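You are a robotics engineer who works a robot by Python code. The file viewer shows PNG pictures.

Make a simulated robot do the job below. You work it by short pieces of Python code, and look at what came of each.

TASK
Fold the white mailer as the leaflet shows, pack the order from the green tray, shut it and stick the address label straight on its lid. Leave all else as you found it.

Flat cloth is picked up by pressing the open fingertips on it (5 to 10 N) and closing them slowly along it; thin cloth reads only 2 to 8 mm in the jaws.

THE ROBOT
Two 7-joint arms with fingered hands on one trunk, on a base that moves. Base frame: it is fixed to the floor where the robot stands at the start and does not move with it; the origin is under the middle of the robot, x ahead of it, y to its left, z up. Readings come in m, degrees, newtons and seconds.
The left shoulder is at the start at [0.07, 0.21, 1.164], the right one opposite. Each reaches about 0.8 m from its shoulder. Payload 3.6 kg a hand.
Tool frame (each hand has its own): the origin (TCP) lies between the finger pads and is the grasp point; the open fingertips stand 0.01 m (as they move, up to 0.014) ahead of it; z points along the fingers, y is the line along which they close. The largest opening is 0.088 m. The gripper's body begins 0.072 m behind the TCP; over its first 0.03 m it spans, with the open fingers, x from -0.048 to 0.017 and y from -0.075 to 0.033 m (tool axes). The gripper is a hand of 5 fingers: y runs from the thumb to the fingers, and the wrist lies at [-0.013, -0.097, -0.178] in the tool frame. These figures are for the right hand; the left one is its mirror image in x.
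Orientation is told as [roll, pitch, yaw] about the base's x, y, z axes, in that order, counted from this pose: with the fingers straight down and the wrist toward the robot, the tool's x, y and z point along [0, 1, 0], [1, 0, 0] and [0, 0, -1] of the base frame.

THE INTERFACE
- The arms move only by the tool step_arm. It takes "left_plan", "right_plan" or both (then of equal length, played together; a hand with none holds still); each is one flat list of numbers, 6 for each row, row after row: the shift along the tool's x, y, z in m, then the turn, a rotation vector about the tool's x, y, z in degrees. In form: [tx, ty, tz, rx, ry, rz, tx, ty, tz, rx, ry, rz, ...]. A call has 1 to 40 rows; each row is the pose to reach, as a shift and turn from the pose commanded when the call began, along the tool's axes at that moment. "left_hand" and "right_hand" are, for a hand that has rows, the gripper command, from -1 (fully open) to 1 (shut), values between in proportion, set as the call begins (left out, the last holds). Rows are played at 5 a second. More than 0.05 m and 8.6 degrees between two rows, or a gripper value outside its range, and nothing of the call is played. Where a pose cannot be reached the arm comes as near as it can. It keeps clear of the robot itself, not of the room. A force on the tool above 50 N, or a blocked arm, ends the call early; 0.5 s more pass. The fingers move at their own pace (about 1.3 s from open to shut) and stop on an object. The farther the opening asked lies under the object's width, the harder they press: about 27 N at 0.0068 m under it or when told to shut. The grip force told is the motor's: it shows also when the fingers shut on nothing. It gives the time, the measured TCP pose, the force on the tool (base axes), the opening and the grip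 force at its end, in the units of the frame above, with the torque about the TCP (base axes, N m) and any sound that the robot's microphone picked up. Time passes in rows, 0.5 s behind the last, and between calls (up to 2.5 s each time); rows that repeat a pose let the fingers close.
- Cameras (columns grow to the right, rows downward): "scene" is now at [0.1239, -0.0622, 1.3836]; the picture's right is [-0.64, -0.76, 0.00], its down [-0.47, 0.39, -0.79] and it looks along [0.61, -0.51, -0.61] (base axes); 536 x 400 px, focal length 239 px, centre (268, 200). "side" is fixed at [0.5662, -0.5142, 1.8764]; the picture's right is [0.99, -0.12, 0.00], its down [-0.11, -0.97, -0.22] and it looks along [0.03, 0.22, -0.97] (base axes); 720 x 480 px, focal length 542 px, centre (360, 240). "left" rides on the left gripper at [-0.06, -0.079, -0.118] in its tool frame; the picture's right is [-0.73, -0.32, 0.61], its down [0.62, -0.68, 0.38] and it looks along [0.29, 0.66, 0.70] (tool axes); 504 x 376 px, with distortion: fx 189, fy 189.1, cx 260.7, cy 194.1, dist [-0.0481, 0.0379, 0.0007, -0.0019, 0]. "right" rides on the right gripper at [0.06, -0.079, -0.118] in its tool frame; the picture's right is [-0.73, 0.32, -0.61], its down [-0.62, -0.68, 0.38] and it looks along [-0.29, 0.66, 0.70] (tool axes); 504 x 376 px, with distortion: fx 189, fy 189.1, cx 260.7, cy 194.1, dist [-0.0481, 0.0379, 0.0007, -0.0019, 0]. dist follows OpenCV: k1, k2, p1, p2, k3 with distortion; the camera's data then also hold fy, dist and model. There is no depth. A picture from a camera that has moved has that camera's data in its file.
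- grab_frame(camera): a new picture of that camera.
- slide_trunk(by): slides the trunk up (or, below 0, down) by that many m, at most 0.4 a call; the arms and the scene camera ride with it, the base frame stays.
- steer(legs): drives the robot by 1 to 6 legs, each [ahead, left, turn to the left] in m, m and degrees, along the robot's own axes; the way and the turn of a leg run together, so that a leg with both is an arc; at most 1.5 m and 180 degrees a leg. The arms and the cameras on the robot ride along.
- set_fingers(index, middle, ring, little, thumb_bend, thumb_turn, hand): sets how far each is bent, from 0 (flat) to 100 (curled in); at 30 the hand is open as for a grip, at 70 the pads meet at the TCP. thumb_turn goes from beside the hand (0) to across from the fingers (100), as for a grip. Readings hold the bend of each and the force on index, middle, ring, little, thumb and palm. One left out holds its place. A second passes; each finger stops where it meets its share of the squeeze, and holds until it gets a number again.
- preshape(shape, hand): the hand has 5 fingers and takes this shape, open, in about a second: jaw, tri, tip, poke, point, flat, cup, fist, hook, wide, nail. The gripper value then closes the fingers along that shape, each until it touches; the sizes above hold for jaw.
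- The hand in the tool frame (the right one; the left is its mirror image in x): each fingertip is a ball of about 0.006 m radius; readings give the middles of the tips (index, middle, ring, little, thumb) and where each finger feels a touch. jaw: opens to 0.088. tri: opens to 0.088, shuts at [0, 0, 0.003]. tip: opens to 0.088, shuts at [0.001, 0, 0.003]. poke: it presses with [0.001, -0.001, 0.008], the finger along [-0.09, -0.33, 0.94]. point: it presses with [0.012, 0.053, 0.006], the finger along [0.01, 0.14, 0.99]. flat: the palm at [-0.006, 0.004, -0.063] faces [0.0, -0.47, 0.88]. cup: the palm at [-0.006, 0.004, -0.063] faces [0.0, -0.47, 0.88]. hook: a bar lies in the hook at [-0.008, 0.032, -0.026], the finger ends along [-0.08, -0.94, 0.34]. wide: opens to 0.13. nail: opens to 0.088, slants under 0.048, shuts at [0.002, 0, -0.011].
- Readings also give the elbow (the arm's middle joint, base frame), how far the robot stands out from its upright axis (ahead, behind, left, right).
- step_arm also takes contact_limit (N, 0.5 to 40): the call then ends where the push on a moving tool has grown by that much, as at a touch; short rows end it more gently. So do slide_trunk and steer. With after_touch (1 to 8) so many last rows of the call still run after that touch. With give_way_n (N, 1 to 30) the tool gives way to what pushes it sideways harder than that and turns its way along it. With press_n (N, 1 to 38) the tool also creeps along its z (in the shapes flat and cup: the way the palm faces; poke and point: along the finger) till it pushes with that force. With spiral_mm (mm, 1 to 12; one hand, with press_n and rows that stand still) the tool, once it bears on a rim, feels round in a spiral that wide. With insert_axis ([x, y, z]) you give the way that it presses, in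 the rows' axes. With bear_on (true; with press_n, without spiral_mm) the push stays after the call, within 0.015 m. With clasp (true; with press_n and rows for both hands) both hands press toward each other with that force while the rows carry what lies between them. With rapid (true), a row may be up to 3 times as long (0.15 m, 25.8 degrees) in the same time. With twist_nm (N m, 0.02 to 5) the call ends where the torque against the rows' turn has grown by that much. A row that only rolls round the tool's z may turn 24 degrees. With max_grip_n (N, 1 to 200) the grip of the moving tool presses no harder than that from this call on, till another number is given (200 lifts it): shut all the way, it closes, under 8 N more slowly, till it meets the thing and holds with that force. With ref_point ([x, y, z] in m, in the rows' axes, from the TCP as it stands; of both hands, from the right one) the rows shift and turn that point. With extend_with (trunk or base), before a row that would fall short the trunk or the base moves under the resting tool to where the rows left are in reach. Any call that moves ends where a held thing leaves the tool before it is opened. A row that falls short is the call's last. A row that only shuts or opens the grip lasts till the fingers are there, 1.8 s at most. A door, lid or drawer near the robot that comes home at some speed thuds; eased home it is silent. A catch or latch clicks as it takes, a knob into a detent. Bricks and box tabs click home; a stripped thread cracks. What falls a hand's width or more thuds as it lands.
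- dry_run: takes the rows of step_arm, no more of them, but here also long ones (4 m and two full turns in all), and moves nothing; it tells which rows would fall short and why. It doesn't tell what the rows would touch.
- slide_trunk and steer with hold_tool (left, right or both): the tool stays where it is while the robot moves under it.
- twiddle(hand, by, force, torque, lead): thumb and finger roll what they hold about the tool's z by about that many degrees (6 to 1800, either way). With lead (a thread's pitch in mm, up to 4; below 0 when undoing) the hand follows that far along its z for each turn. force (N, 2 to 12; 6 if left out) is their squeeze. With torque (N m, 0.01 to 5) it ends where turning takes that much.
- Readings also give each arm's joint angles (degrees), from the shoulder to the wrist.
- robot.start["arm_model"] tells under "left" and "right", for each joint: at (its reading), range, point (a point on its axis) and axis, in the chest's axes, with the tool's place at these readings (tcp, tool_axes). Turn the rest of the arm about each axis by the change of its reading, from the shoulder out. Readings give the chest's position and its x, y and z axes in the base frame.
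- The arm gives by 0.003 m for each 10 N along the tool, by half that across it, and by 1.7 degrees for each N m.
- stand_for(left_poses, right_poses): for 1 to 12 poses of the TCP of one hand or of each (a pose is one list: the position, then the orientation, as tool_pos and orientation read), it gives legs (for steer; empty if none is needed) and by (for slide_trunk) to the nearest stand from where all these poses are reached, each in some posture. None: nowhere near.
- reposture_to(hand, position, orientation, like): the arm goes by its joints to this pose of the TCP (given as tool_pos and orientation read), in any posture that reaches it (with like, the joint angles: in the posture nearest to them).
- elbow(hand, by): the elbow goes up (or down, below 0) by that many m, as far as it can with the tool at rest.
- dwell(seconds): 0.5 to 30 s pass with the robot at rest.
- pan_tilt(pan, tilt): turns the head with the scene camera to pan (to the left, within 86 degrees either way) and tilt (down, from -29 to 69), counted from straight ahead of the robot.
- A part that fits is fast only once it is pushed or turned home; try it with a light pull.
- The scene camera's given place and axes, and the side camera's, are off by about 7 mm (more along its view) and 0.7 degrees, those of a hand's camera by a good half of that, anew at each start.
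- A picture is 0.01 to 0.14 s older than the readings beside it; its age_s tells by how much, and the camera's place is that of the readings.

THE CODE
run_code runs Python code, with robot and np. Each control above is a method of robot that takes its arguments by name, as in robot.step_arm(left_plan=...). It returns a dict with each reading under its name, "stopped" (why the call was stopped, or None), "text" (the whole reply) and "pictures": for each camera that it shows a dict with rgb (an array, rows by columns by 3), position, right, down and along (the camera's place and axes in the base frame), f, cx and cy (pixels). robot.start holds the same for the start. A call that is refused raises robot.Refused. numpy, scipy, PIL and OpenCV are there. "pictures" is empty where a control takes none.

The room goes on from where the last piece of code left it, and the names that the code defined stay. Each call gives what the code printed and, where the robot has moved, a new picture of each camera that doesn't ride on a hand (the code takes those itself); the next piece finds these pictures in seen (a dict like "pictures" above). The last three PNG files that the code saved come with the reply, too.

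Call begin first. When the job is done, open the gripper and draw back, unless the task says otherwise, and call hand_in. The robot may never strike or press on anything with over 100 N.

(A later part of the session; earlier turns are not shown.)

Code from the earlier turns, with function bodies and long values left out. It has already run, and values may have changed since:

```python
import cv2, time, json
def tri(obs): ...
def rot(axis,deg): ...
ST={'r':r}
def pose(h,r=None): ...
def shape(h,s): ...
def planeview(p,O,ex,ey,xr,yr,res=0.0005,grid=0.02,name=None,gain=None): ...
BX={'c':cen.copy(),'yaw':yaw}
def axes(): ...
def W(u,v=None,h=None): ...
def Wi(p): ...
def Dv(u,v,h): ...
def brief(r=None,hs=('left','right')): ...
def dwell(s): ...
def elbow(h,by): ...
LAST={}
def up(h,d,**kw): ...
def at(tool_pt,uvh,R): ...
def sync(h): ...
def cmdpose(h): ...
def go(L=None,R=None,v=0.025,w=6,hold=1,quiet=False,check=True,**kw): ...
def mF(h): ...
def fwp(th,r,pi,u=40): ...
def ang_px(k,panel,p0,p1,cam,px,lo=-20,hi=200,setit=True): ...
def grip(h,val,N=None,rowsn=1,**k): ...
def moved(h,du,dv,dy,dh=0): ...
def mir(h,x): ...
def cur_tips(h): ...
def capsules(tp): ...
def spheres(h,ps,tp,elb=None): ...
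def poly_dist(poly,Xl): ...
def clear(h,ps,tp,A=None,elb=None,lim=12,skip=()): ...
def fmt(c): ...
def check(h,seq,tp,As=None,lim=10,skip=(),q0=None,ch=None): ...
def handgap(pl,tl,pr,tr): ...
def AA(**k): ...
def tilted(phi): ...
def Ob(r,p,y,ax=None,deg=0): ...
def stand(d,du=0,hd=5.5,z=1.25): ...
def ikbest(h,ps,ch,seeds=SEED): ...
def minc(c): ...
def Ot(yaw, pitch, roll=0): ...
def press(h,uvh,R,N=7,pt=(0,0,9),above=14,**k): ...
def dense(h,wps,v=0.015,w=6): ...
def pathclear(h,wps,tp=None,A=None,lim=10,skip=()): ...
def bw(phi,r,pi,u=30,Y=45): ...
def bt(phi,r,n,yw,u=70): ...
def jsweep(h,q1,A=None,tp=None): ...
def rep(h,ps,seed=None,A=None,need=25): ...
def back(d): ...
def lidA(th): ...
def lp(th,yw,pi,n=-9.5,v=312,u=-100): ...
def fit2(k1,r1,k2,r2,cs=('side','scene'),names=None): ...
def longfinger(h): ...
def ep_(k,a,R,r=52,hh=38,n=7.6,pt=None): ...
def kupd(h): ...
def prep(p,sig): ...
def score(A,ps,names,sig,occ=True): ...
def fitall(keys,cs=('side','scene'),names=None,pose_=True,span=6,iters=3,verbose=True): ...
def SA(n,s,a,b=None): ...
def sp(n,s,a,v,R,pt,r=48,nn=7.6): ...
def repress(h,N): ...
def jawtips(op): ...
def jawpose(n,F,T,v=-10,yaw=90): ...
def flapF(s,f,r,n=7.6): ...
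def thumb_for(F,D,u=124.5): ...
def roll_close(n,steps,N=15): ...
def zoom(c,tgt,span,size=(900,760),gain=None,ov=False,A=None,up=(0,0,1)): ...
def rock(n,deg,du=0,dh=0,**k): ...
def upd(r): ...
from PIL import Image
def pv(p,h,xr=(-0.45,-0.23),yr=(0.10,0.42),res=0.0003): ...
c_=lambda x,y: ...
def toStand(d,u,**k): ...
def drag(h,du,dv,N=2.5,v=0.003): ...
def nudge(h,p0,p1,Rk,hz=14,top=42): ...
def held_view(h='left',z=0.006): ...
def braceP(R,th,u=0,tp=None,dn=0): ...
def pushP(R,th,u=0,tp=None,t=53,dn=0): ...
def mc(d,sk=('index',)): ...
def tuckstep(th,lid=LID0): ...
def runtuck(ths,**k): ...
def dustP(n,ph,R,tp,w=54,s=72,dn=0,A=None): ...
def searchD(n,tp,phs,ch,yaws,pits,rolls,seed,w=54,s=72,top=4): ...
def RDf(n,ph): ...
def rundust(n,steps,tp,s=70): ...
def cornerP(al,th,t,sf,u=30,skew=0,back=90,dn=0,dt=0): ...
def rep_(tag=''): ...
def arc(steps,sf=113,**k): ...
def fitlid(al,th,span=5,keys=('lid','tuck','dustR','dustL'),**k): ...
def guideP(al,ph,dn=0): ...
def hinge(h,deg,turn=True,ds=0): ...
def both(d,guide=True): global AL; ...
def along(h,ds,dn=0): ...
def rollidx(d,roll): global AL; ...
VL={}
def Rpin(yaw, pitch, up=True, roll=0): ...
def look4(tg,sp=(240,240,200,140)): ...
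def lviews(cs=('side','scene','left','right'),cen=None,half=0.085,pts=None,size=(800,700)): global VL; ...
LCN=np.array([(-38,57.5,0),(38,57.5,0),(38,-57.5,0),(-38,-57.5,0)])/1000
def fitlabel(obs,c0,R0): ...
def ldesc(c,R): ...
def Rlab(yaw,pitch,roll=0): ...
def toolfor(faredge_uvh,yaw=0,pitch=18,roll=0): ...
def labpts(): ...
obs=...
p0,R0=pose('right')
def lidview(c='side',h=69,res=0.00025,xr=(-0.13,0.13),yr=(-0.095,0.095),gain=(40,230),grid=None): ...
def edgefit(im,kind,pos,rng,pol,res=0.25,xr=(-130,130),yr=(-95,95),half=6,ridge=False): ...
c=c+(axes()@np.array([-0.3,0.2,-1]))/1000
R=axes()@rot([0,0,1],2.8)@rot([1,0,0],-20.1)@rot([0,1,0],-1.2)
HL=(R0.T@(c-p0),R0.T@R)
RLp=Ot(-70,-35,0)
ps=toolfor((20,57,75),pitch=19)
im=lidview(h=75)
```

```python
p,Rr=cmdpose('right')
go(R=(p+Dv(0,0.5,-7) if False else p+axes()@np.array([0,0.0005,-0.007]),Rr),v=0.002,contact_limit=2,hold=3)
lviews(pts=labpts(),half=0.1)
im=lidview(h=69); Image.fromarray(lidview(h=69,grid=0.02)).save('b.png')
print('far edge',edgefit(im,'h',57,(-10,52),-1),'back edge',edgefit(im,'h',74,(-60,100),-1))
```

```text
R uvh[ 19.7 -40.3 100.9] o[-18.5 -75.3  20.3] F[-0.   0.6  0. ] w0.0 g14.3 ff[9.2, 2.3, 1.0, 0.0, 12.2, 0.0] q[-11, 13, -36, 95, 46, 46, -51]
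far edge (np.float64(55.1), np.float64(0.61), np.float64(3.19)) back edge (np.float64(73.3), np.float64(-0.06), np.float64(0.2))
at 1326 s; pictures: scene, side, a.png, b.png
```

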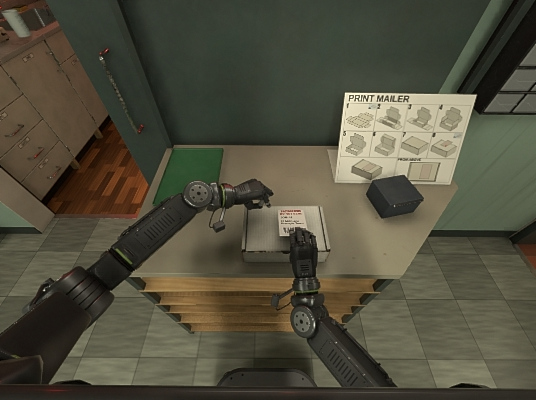

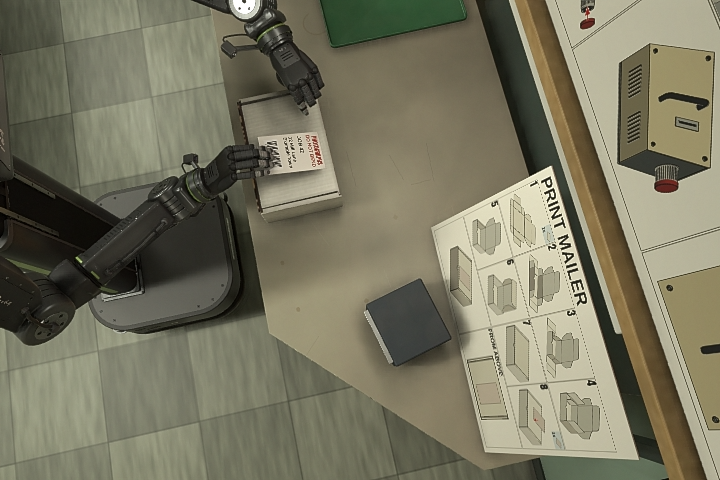

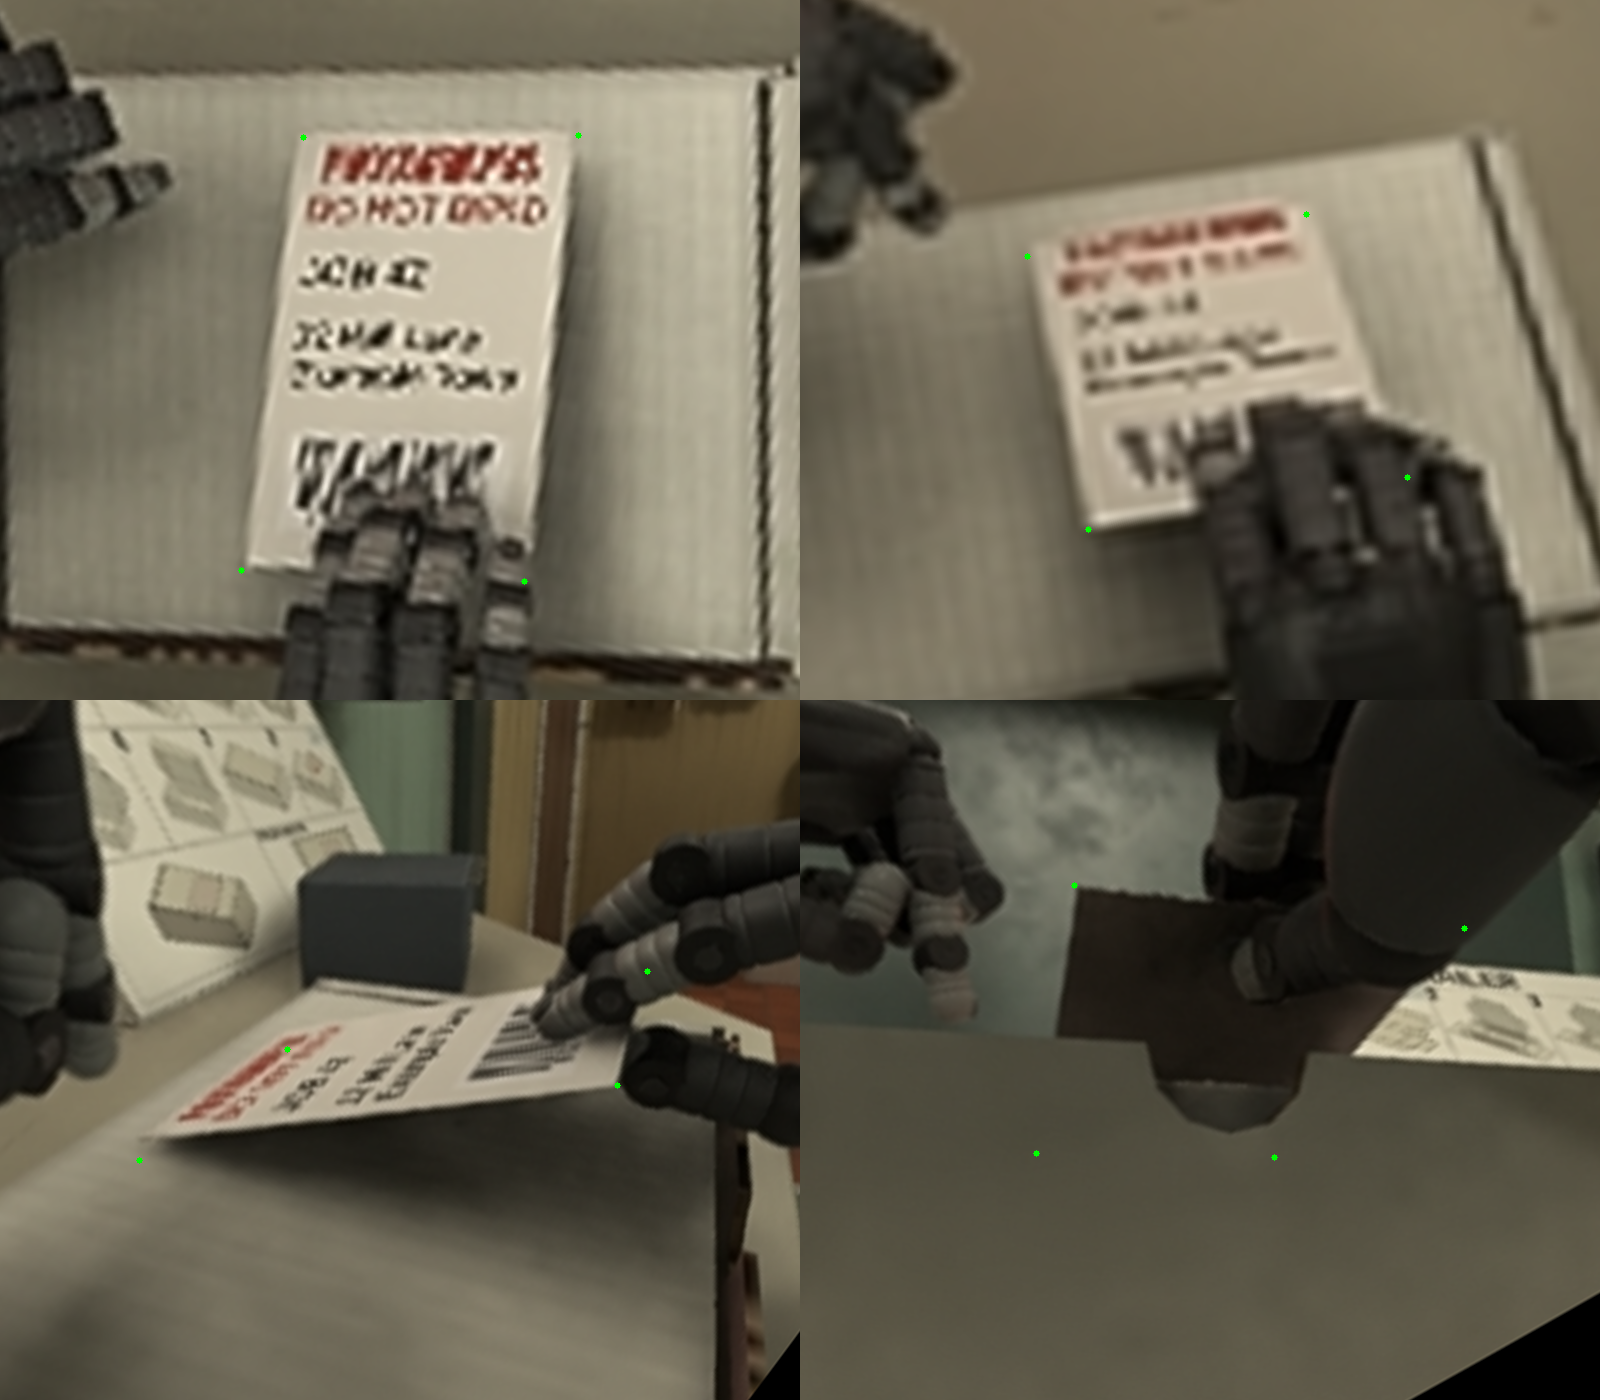

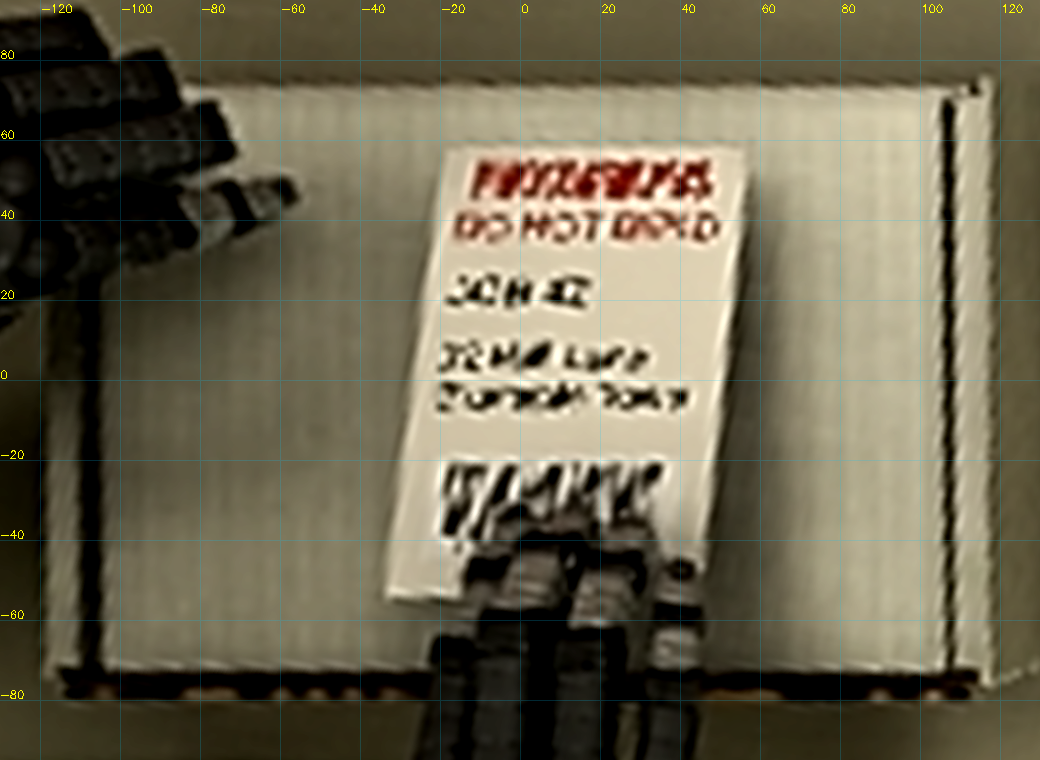

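```python
for i,(a,b) in {0:((297,133),(145,436)),3:((247,569),(617,385))}.items():
    X,e=tri([(VL['side'],*a),(VL['left'],*b)]); print(i,Wi(X).round(1),e)
PK=(-1,-1,8)
press('left',(20,49,71),RLp,N=4.5,pt=PK,above=12)
dwell(1.0); brief(hs=['left','right'])
lviews(half=0.1)
```

```text
0 [-16.3  57.1  73.7] [0.0011, 0.0011]
3 [-16.7 -51.6 104.6] [0.0, 0.0]
  STOPPED (8 rows): stopped in row 5 (left hand): the force on the tool changed by as much as was asked; the commanded pose now li
 L uvh[15.8 48.2 80.7] o[ -0.1 -34.7 -69.9] F[0.4 0.2 3.6] w0.2 g0.0 ff[3.8, 0.1, 0.1, 0.0, 0.0, 0.0] q[35, 18, -50, 76, 95, -34, -63]
  press [0.24 0.97 4.16]
 L uvh[15.8 49.3 79.9] o[ -0.1 -34.7 -69.9] F[-1.   1.   3.6] w0.2 g0.1 ff[3.4, 0.1, 0.0, 0.1, 0.1, 0.0] q[35, 18, -50, 76, 95, -34, -63]
 R uvh[ 19.9 -40.5 100.8] o[-18.4 -75.2  20.4] F[-0.3  0.3 -0.4] w0.0 g13.9 ff[9.3, 1.5, 0.8, 0.1, 11.6, 0.1] q[-11, 13, -36, 95, 46, 46, -51]
at 1333 s; pictures: scene, side, a.png
```

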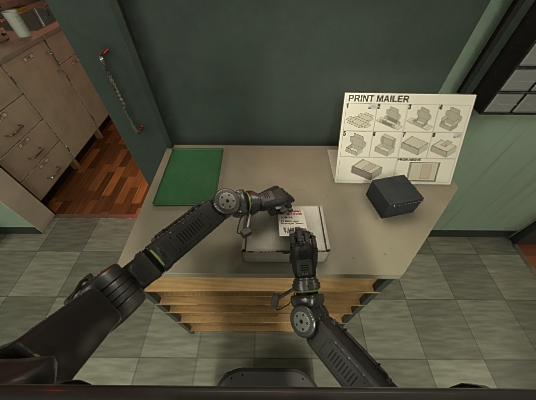

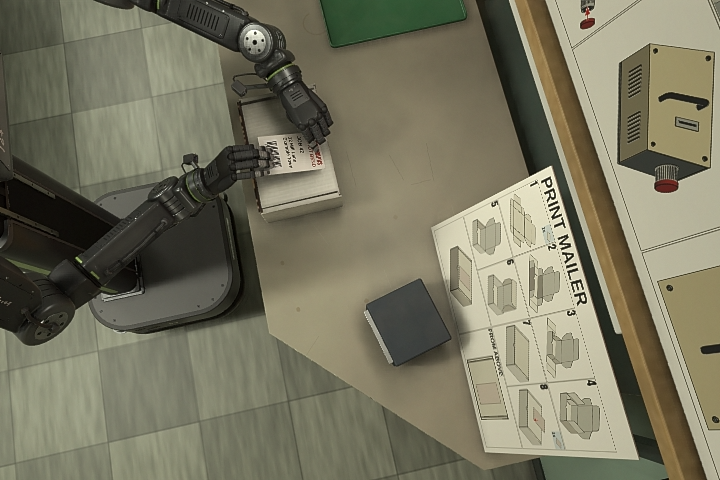

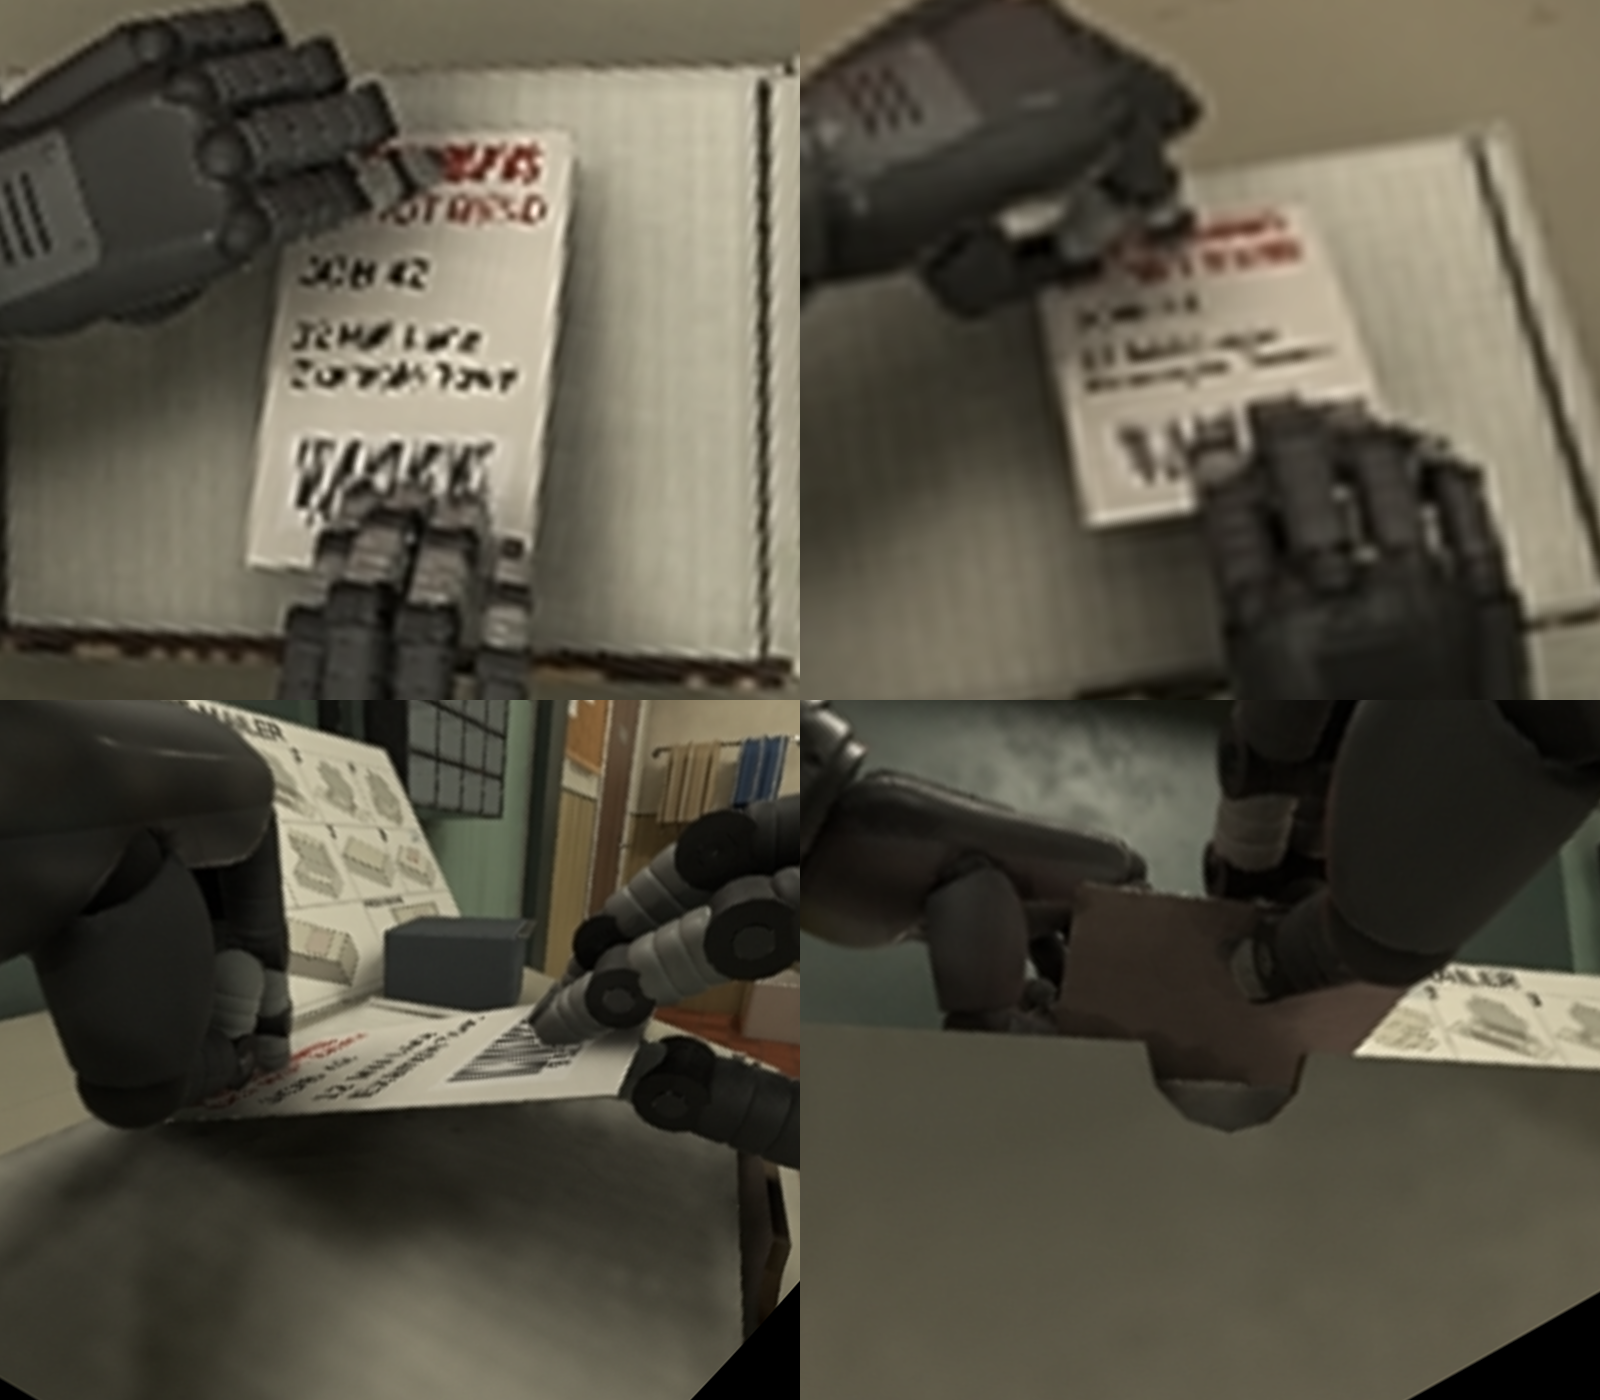

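```python
p,Rr=cmdpose('right')
go(R=(p+[0,0,0.002],Rr),right_hand=0.86,hold=4,check=False)
grip('right',0.75,rowsn=4)
print(cur_tips('right'))
go(R=(p+axes()@np.array([0,-0.012,0.002]),Rr),v=0.003,contact_limit=2,hold=2)
lviews(half=0.1,cen=W(20,0,85))
```

```text
R uvh[ 21.3 -39.2 102.3] o[-18.5 -75.1  20.4] F[ 0.7  0.8 -1.1] w6.1 g0.1 ff[0.1, 0.0, 0.0, 0.1, 0.5, 0.0] q[-11, 13, -36, 96, 46, 46, -51]
 R uvh[ 21.3 -39.4 102.7] o[-18.5 -75.3  20.4] F[-0.2 -0.8 -0.6] w10.3 g0.1 ff[0.1, 0.0, 0.0, 0.0, 0.4, 0.0] q[-11, 13, -36, 96, 46, 45, -51]
[[  5.7  12.3   4. ]
 [ -9.1  10.7   3.3]
 [-23.3  10.9  -0.4]
 [-35.9  13.3 -11.3]
 [ -0.5 -13.4   3.8]]
 R uvh[ 19.9 -53.  102. ] o[-18.5 -75.2  20.4] F[-0.5  0.6  0.1] w11.9 g0.1 ff[0.0, 0.1, 0.1, 0.0, 0.3, 0.0] q[-13, 13, -36, 97, 46, 46, -51]
at 1338 s; pictures: scene, side, a.png
```

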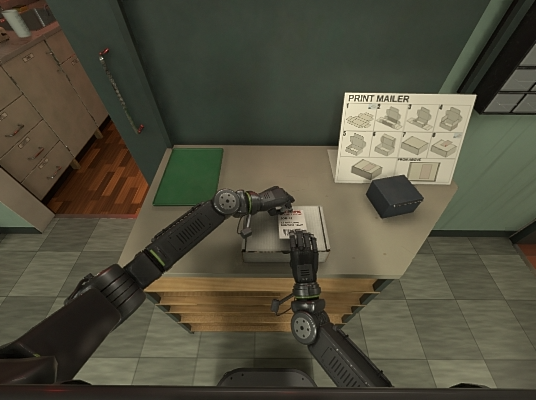

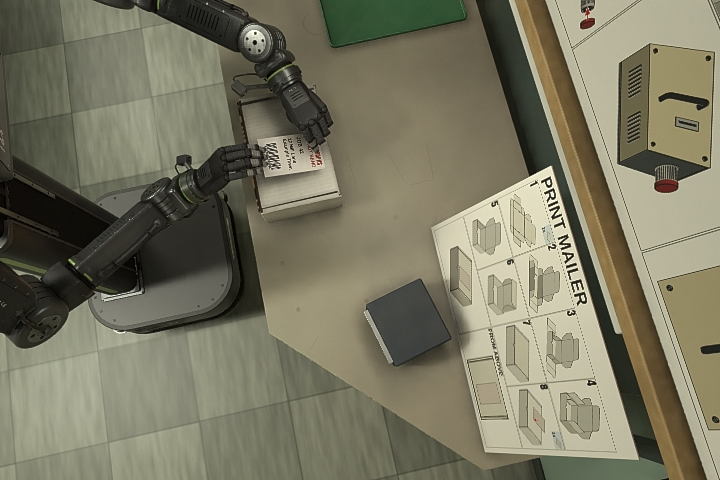

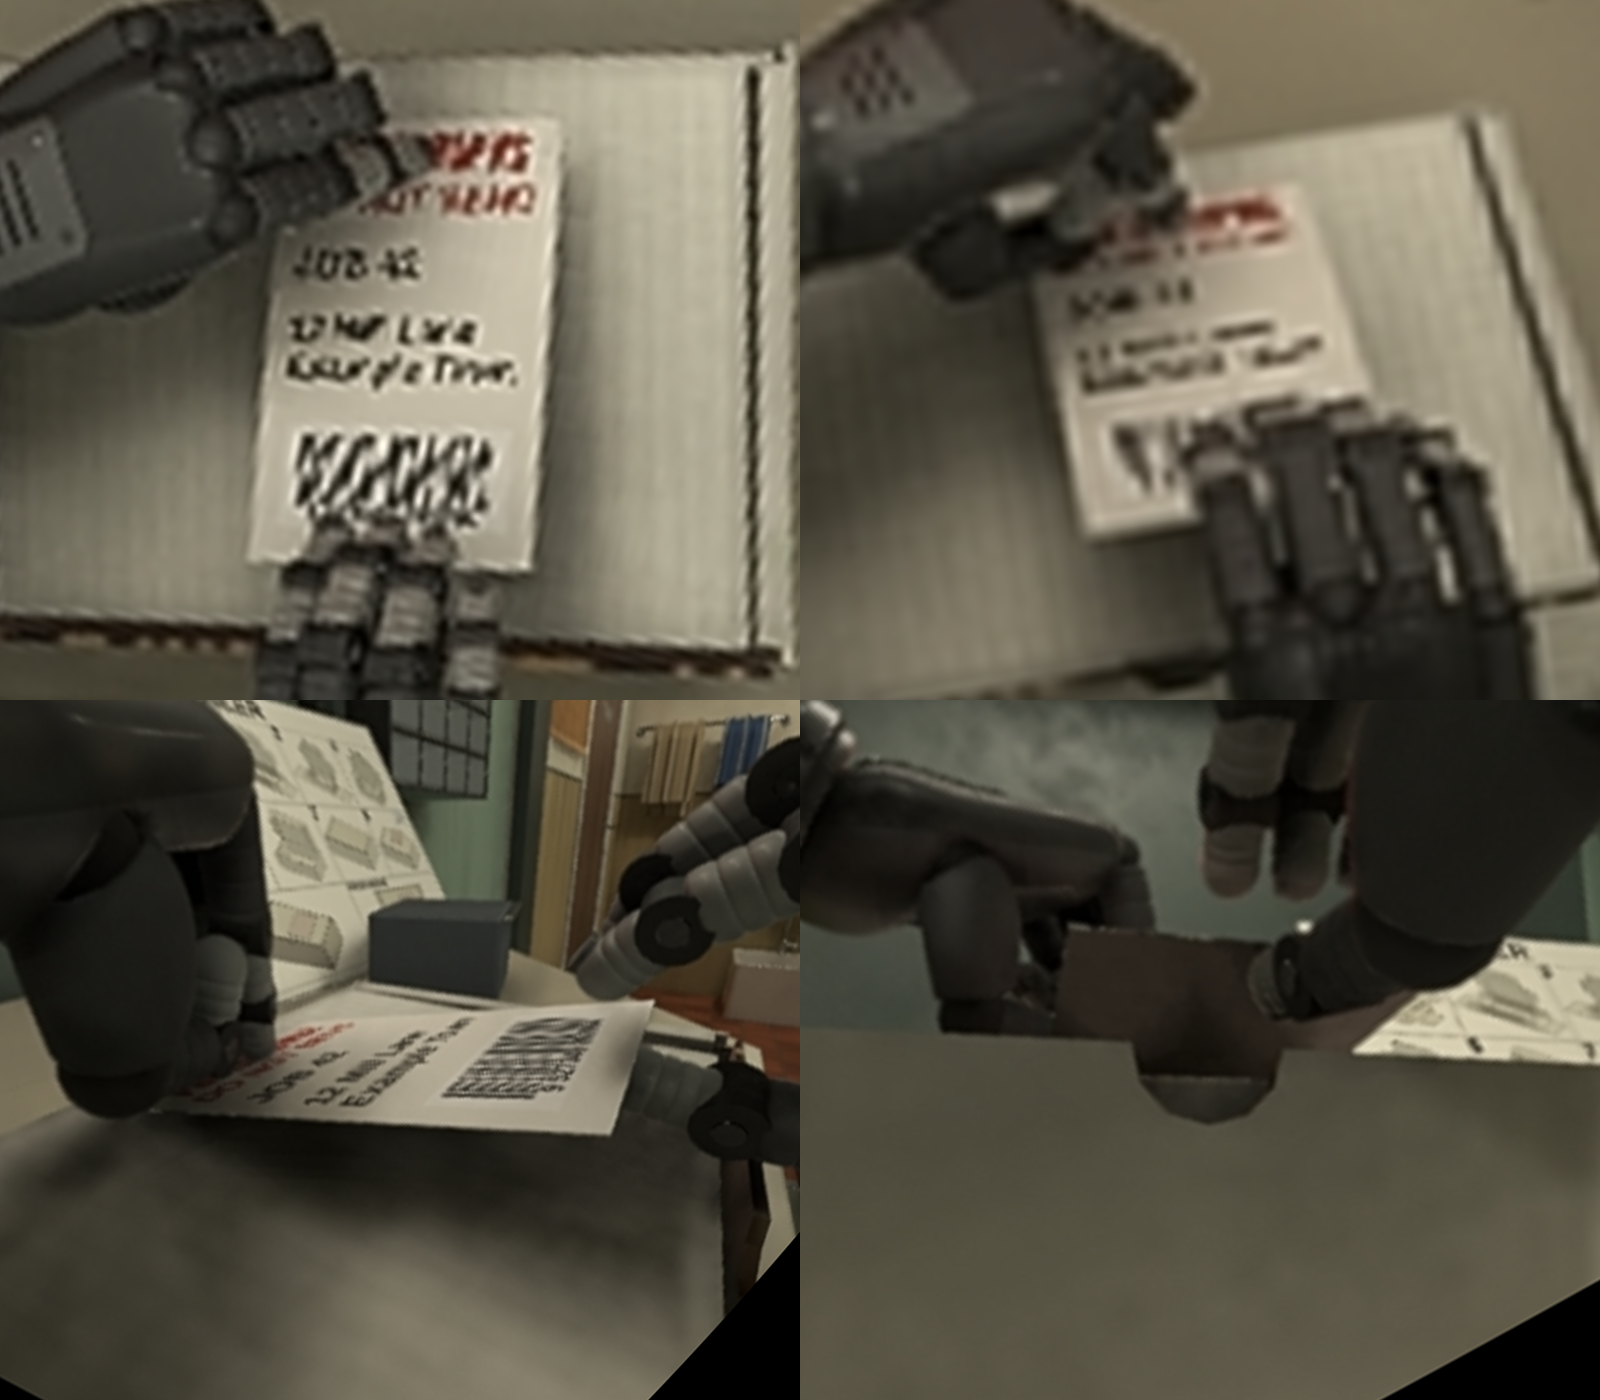

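```python
go(R=(p+axes()@np.array([0,-0.035,0.002]),Rr),v=0.003,contact_limit=2,hold=2)
go(R=(p+axes()@np.array([0.01,-0.07,0.04]),Rr),v=0.012,hold=2)
dwell(0.5); brief(hs=['left'])
lviews(half=0.1,cen=W(20,0,75))
im=lidview(h=70); Image.fromarray(lidview(h=70,grid=0.02)).save('b.png')
```

```text
R uvh[ 19.8 -74.4 103.9] o[-18.5 -75.2  20.3] F[ 0.2  0.5 -0.7] w11.4 g0.0 ff[0.0, 0.0, 0.0, 0.1, 0.0, 0.0] q[-16, 14, -37, 100, 45, 47, -52]
 R uvh[  30.8 -109.2  141.9] o[-18.4 -75.   20.3] F[-0.3  0.8 -0.4] w11.4 g0.0 ff[0.0, 0.0, 0.1, 0.1, 0.1, 0.0] q[-24, 17, -35, 113, 46, 44, -56]
 L uvh[15.3 49.1 80.1] o[ -0.1 -34.7 -69.9] F[ 0.5 -0.3 -0.4] w0.2 g0.1 ff[0.0, 0.0, 0.0, 0.1, 0.1, 0.0] q[35, 18, -50, 76, 95, -34, -64]
at 1342 s; pictures: scene, side, a.png, b.png
```

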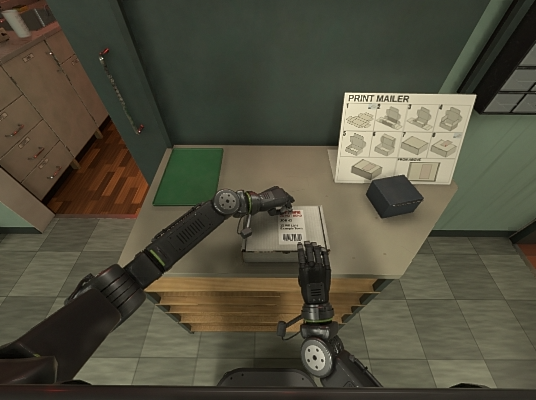

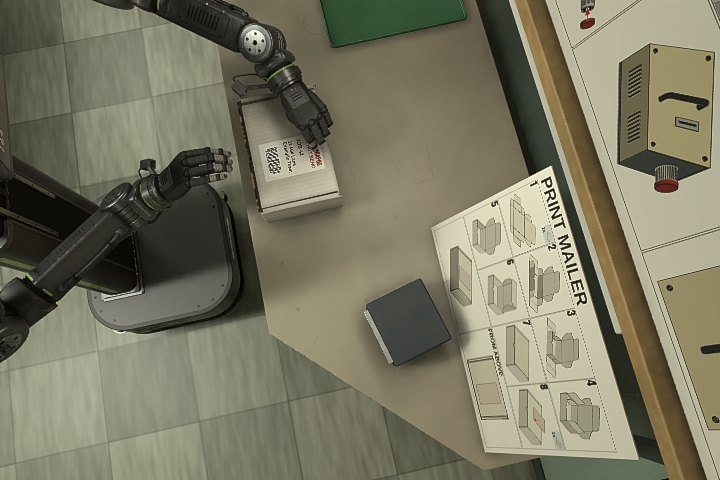

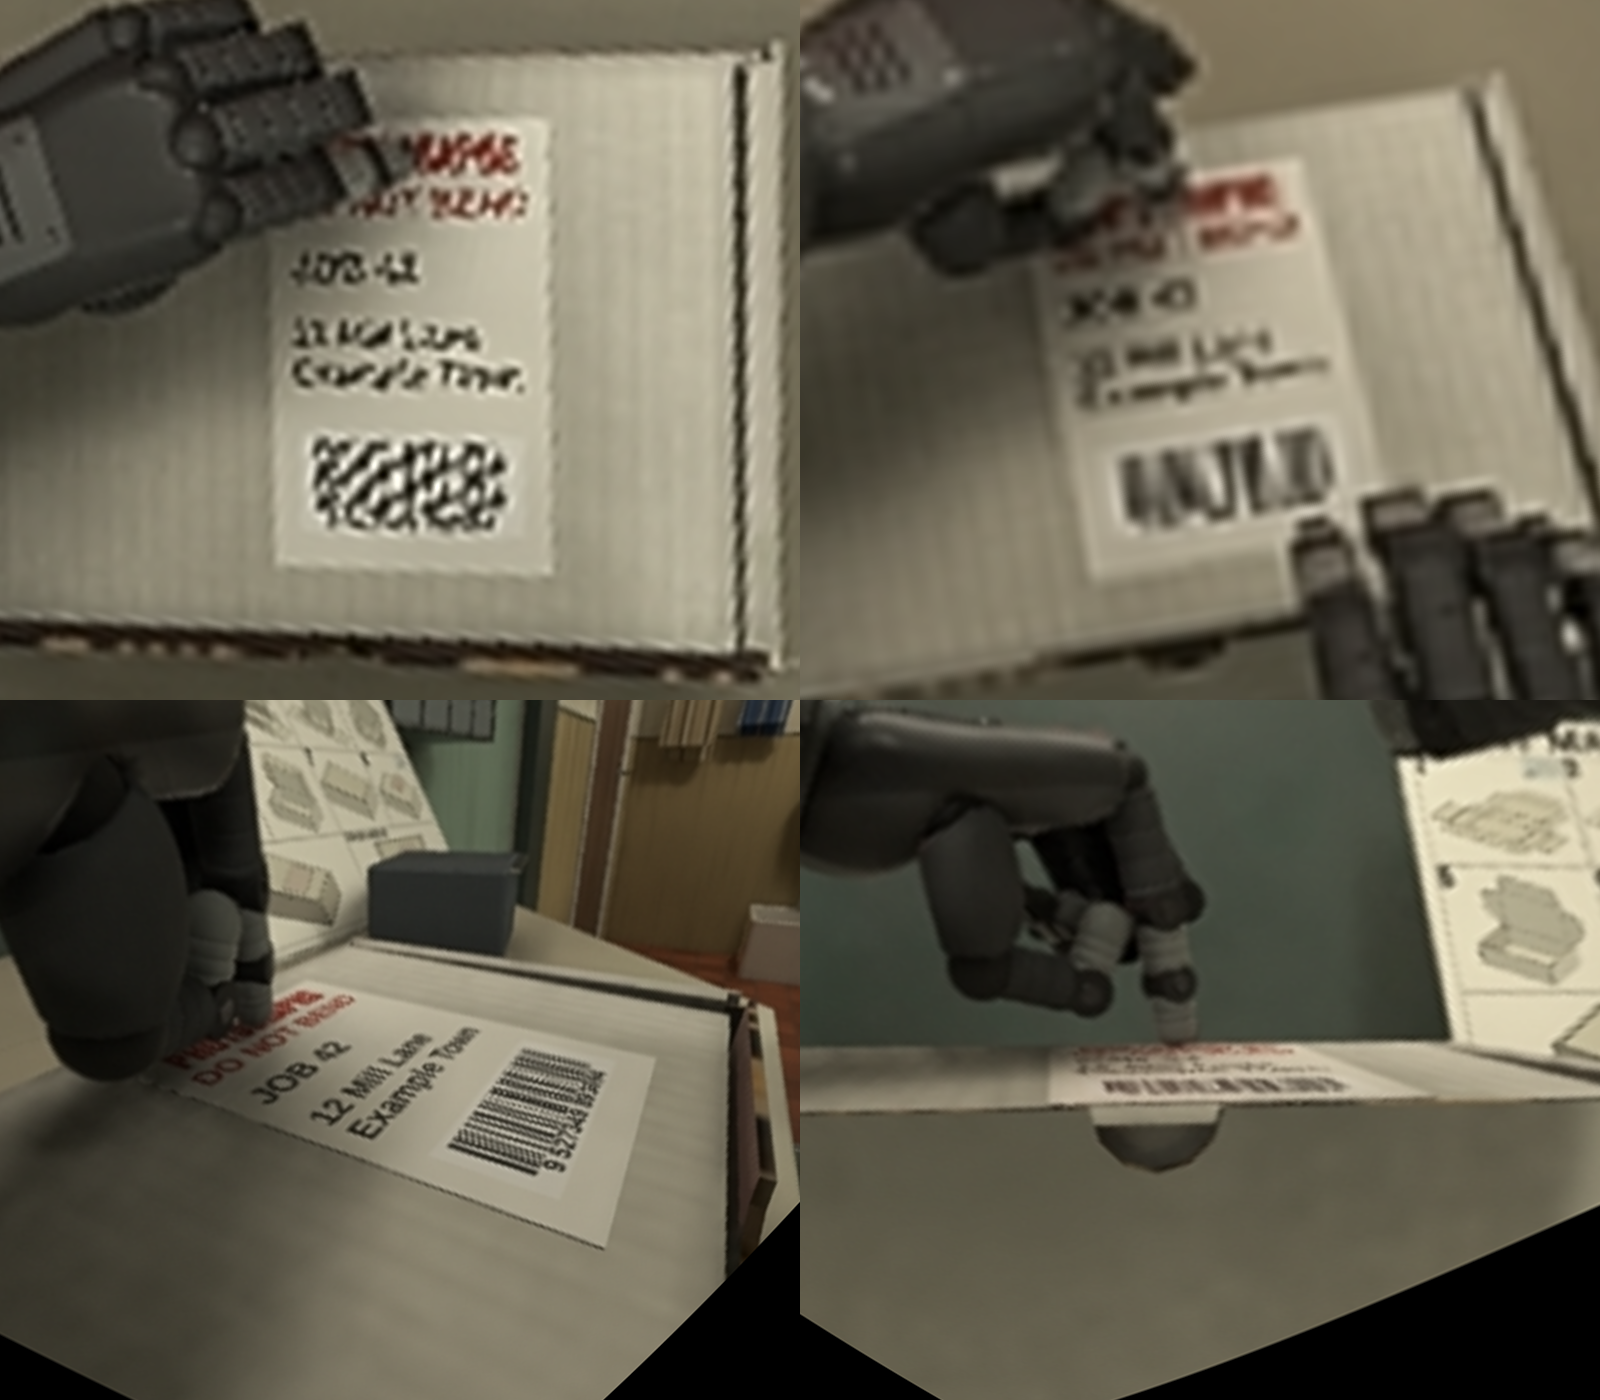

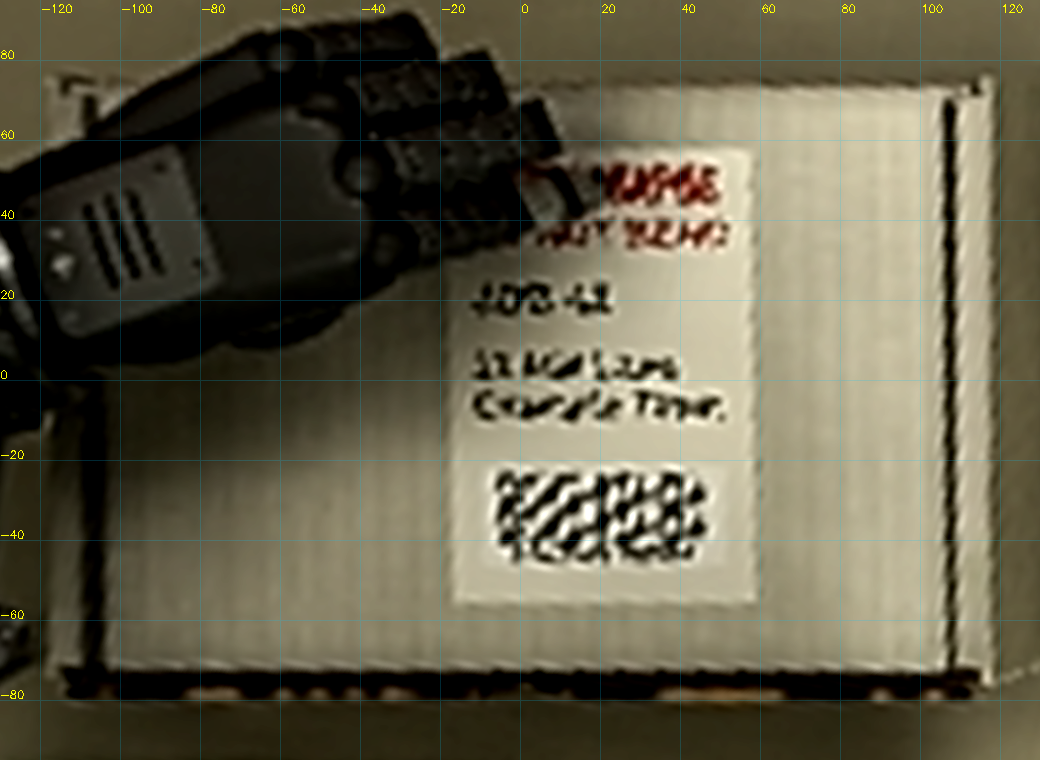

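```python
def dab(u,v,N=5.5,h0=71,h='left',R=None,pt=PK):
    R=RLp if R is None else R; K=h[0].upper()
    go(**{K:at(pt,(u,v,h0+6),R)},v=0.012,hold=1,quiet=True,check=False)
    import io,contextlib
    with contextlib.redirect_stdout(io.StringIO()) as f:
        r=go(**{K:at(pt,(u,v,h0-12),R)},v=0.002,contact_limit=3.0,quiet=True,check=False)
        for i in range(4):
            dwell(0.5); F=mF(h)
            if F[2]>0.85*N: break
            up(h,-np.clip((N-F[2])*0.4,0.5,1.6),quiet=True,check=False)
    for l in f.getvalue().split('\n'):
        if 'heard' in l or l.startswith('!'): print(l)
    p,Rr=pose(h); t=Wi(p+Rr@np.array(pt)/1000)
    print('dab',(u,v),t.round(1),'F',np.round(F,1),'ff',ST['r'].get(h+'_finger forces',''))
    go(**{K:at(pt,(u,v,h0+6),R)},v=0.01,hold=0,quiet=True,check=False)
    return t,F
print([k for k in ST['r'] if k.startswith('left')])
for v_ in (51,38,25,12,0,-13,-26,-39,-50): dab(20,v_)
lviews(half=0.1,cen=W(20,0,75))
```

```text
['left_tool_pos', 'left_orientation', 'left_ft_force', 'left_mean force', 'left_ft_torque', 'left_gripper_width', 'left_grasp_force', 'left_shape', 'left_bend', 'left_finger forces', 'left_fingertips', 'left_joint angles', 'left_elbow']
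dab (20, 51) [19.4 51.1 69.1] F [-1.  -0.9  4.2] ff [6.6, 0.0, 0.0, 0.0, 0.0, 0.0]
dab (20, 38) [19.8 37.7 68.9] F [-0.1  0.2  6.1] ff [5.9, 0.0, 0.0, 0.0, 0.1, 0.0]
dab (20, 25) [20.1 26.6 71.1] F [1.2 0.7 4.8] ff [5.0, 0.0, 0.0, 0.1, 0.0, 0.0]
dab (20, 12) [18.2 10.  68.6] F [-0.7 -0.2  5.6] ff [5.3, 0.1, 0.0, 0.1, 0.0, 0.1]
dab (20, 0) [20.4  0.2 69. ] F [ 1.4 -0.   6.1] ff [6.3, 0.2, 0.0, 0.0, 0.0, 0.1]
dab (20, -13) [ 20.2 -13.5  69.3] F [-0.3  0.1  5.1] ff [4.8, 0.1, 0.0, 0.1, 0.1, 0.0]
dab (20, -26) [ 21.3 -25.4  67.1] F [ 0.1 -0.5  3.7] ff [3.9, 0.0, 0.0, 0.0, 0.0, 0.0]
dab (20, -39) [ 20.9 -38.6  66.6] F [ 0.1 -0.3  5.7] ff [5.7, 0.0, 0.1, 0.0, 0.1, 0.1]
dab (20, -50) [ 19.9 -52.2  66.6] F [-0.  -0.5  5.3] ff [5.2, 0.0, 0.1, 0.1, 0.0, 0.1]
at 1405 s; pictures: scene, side, a.png
```

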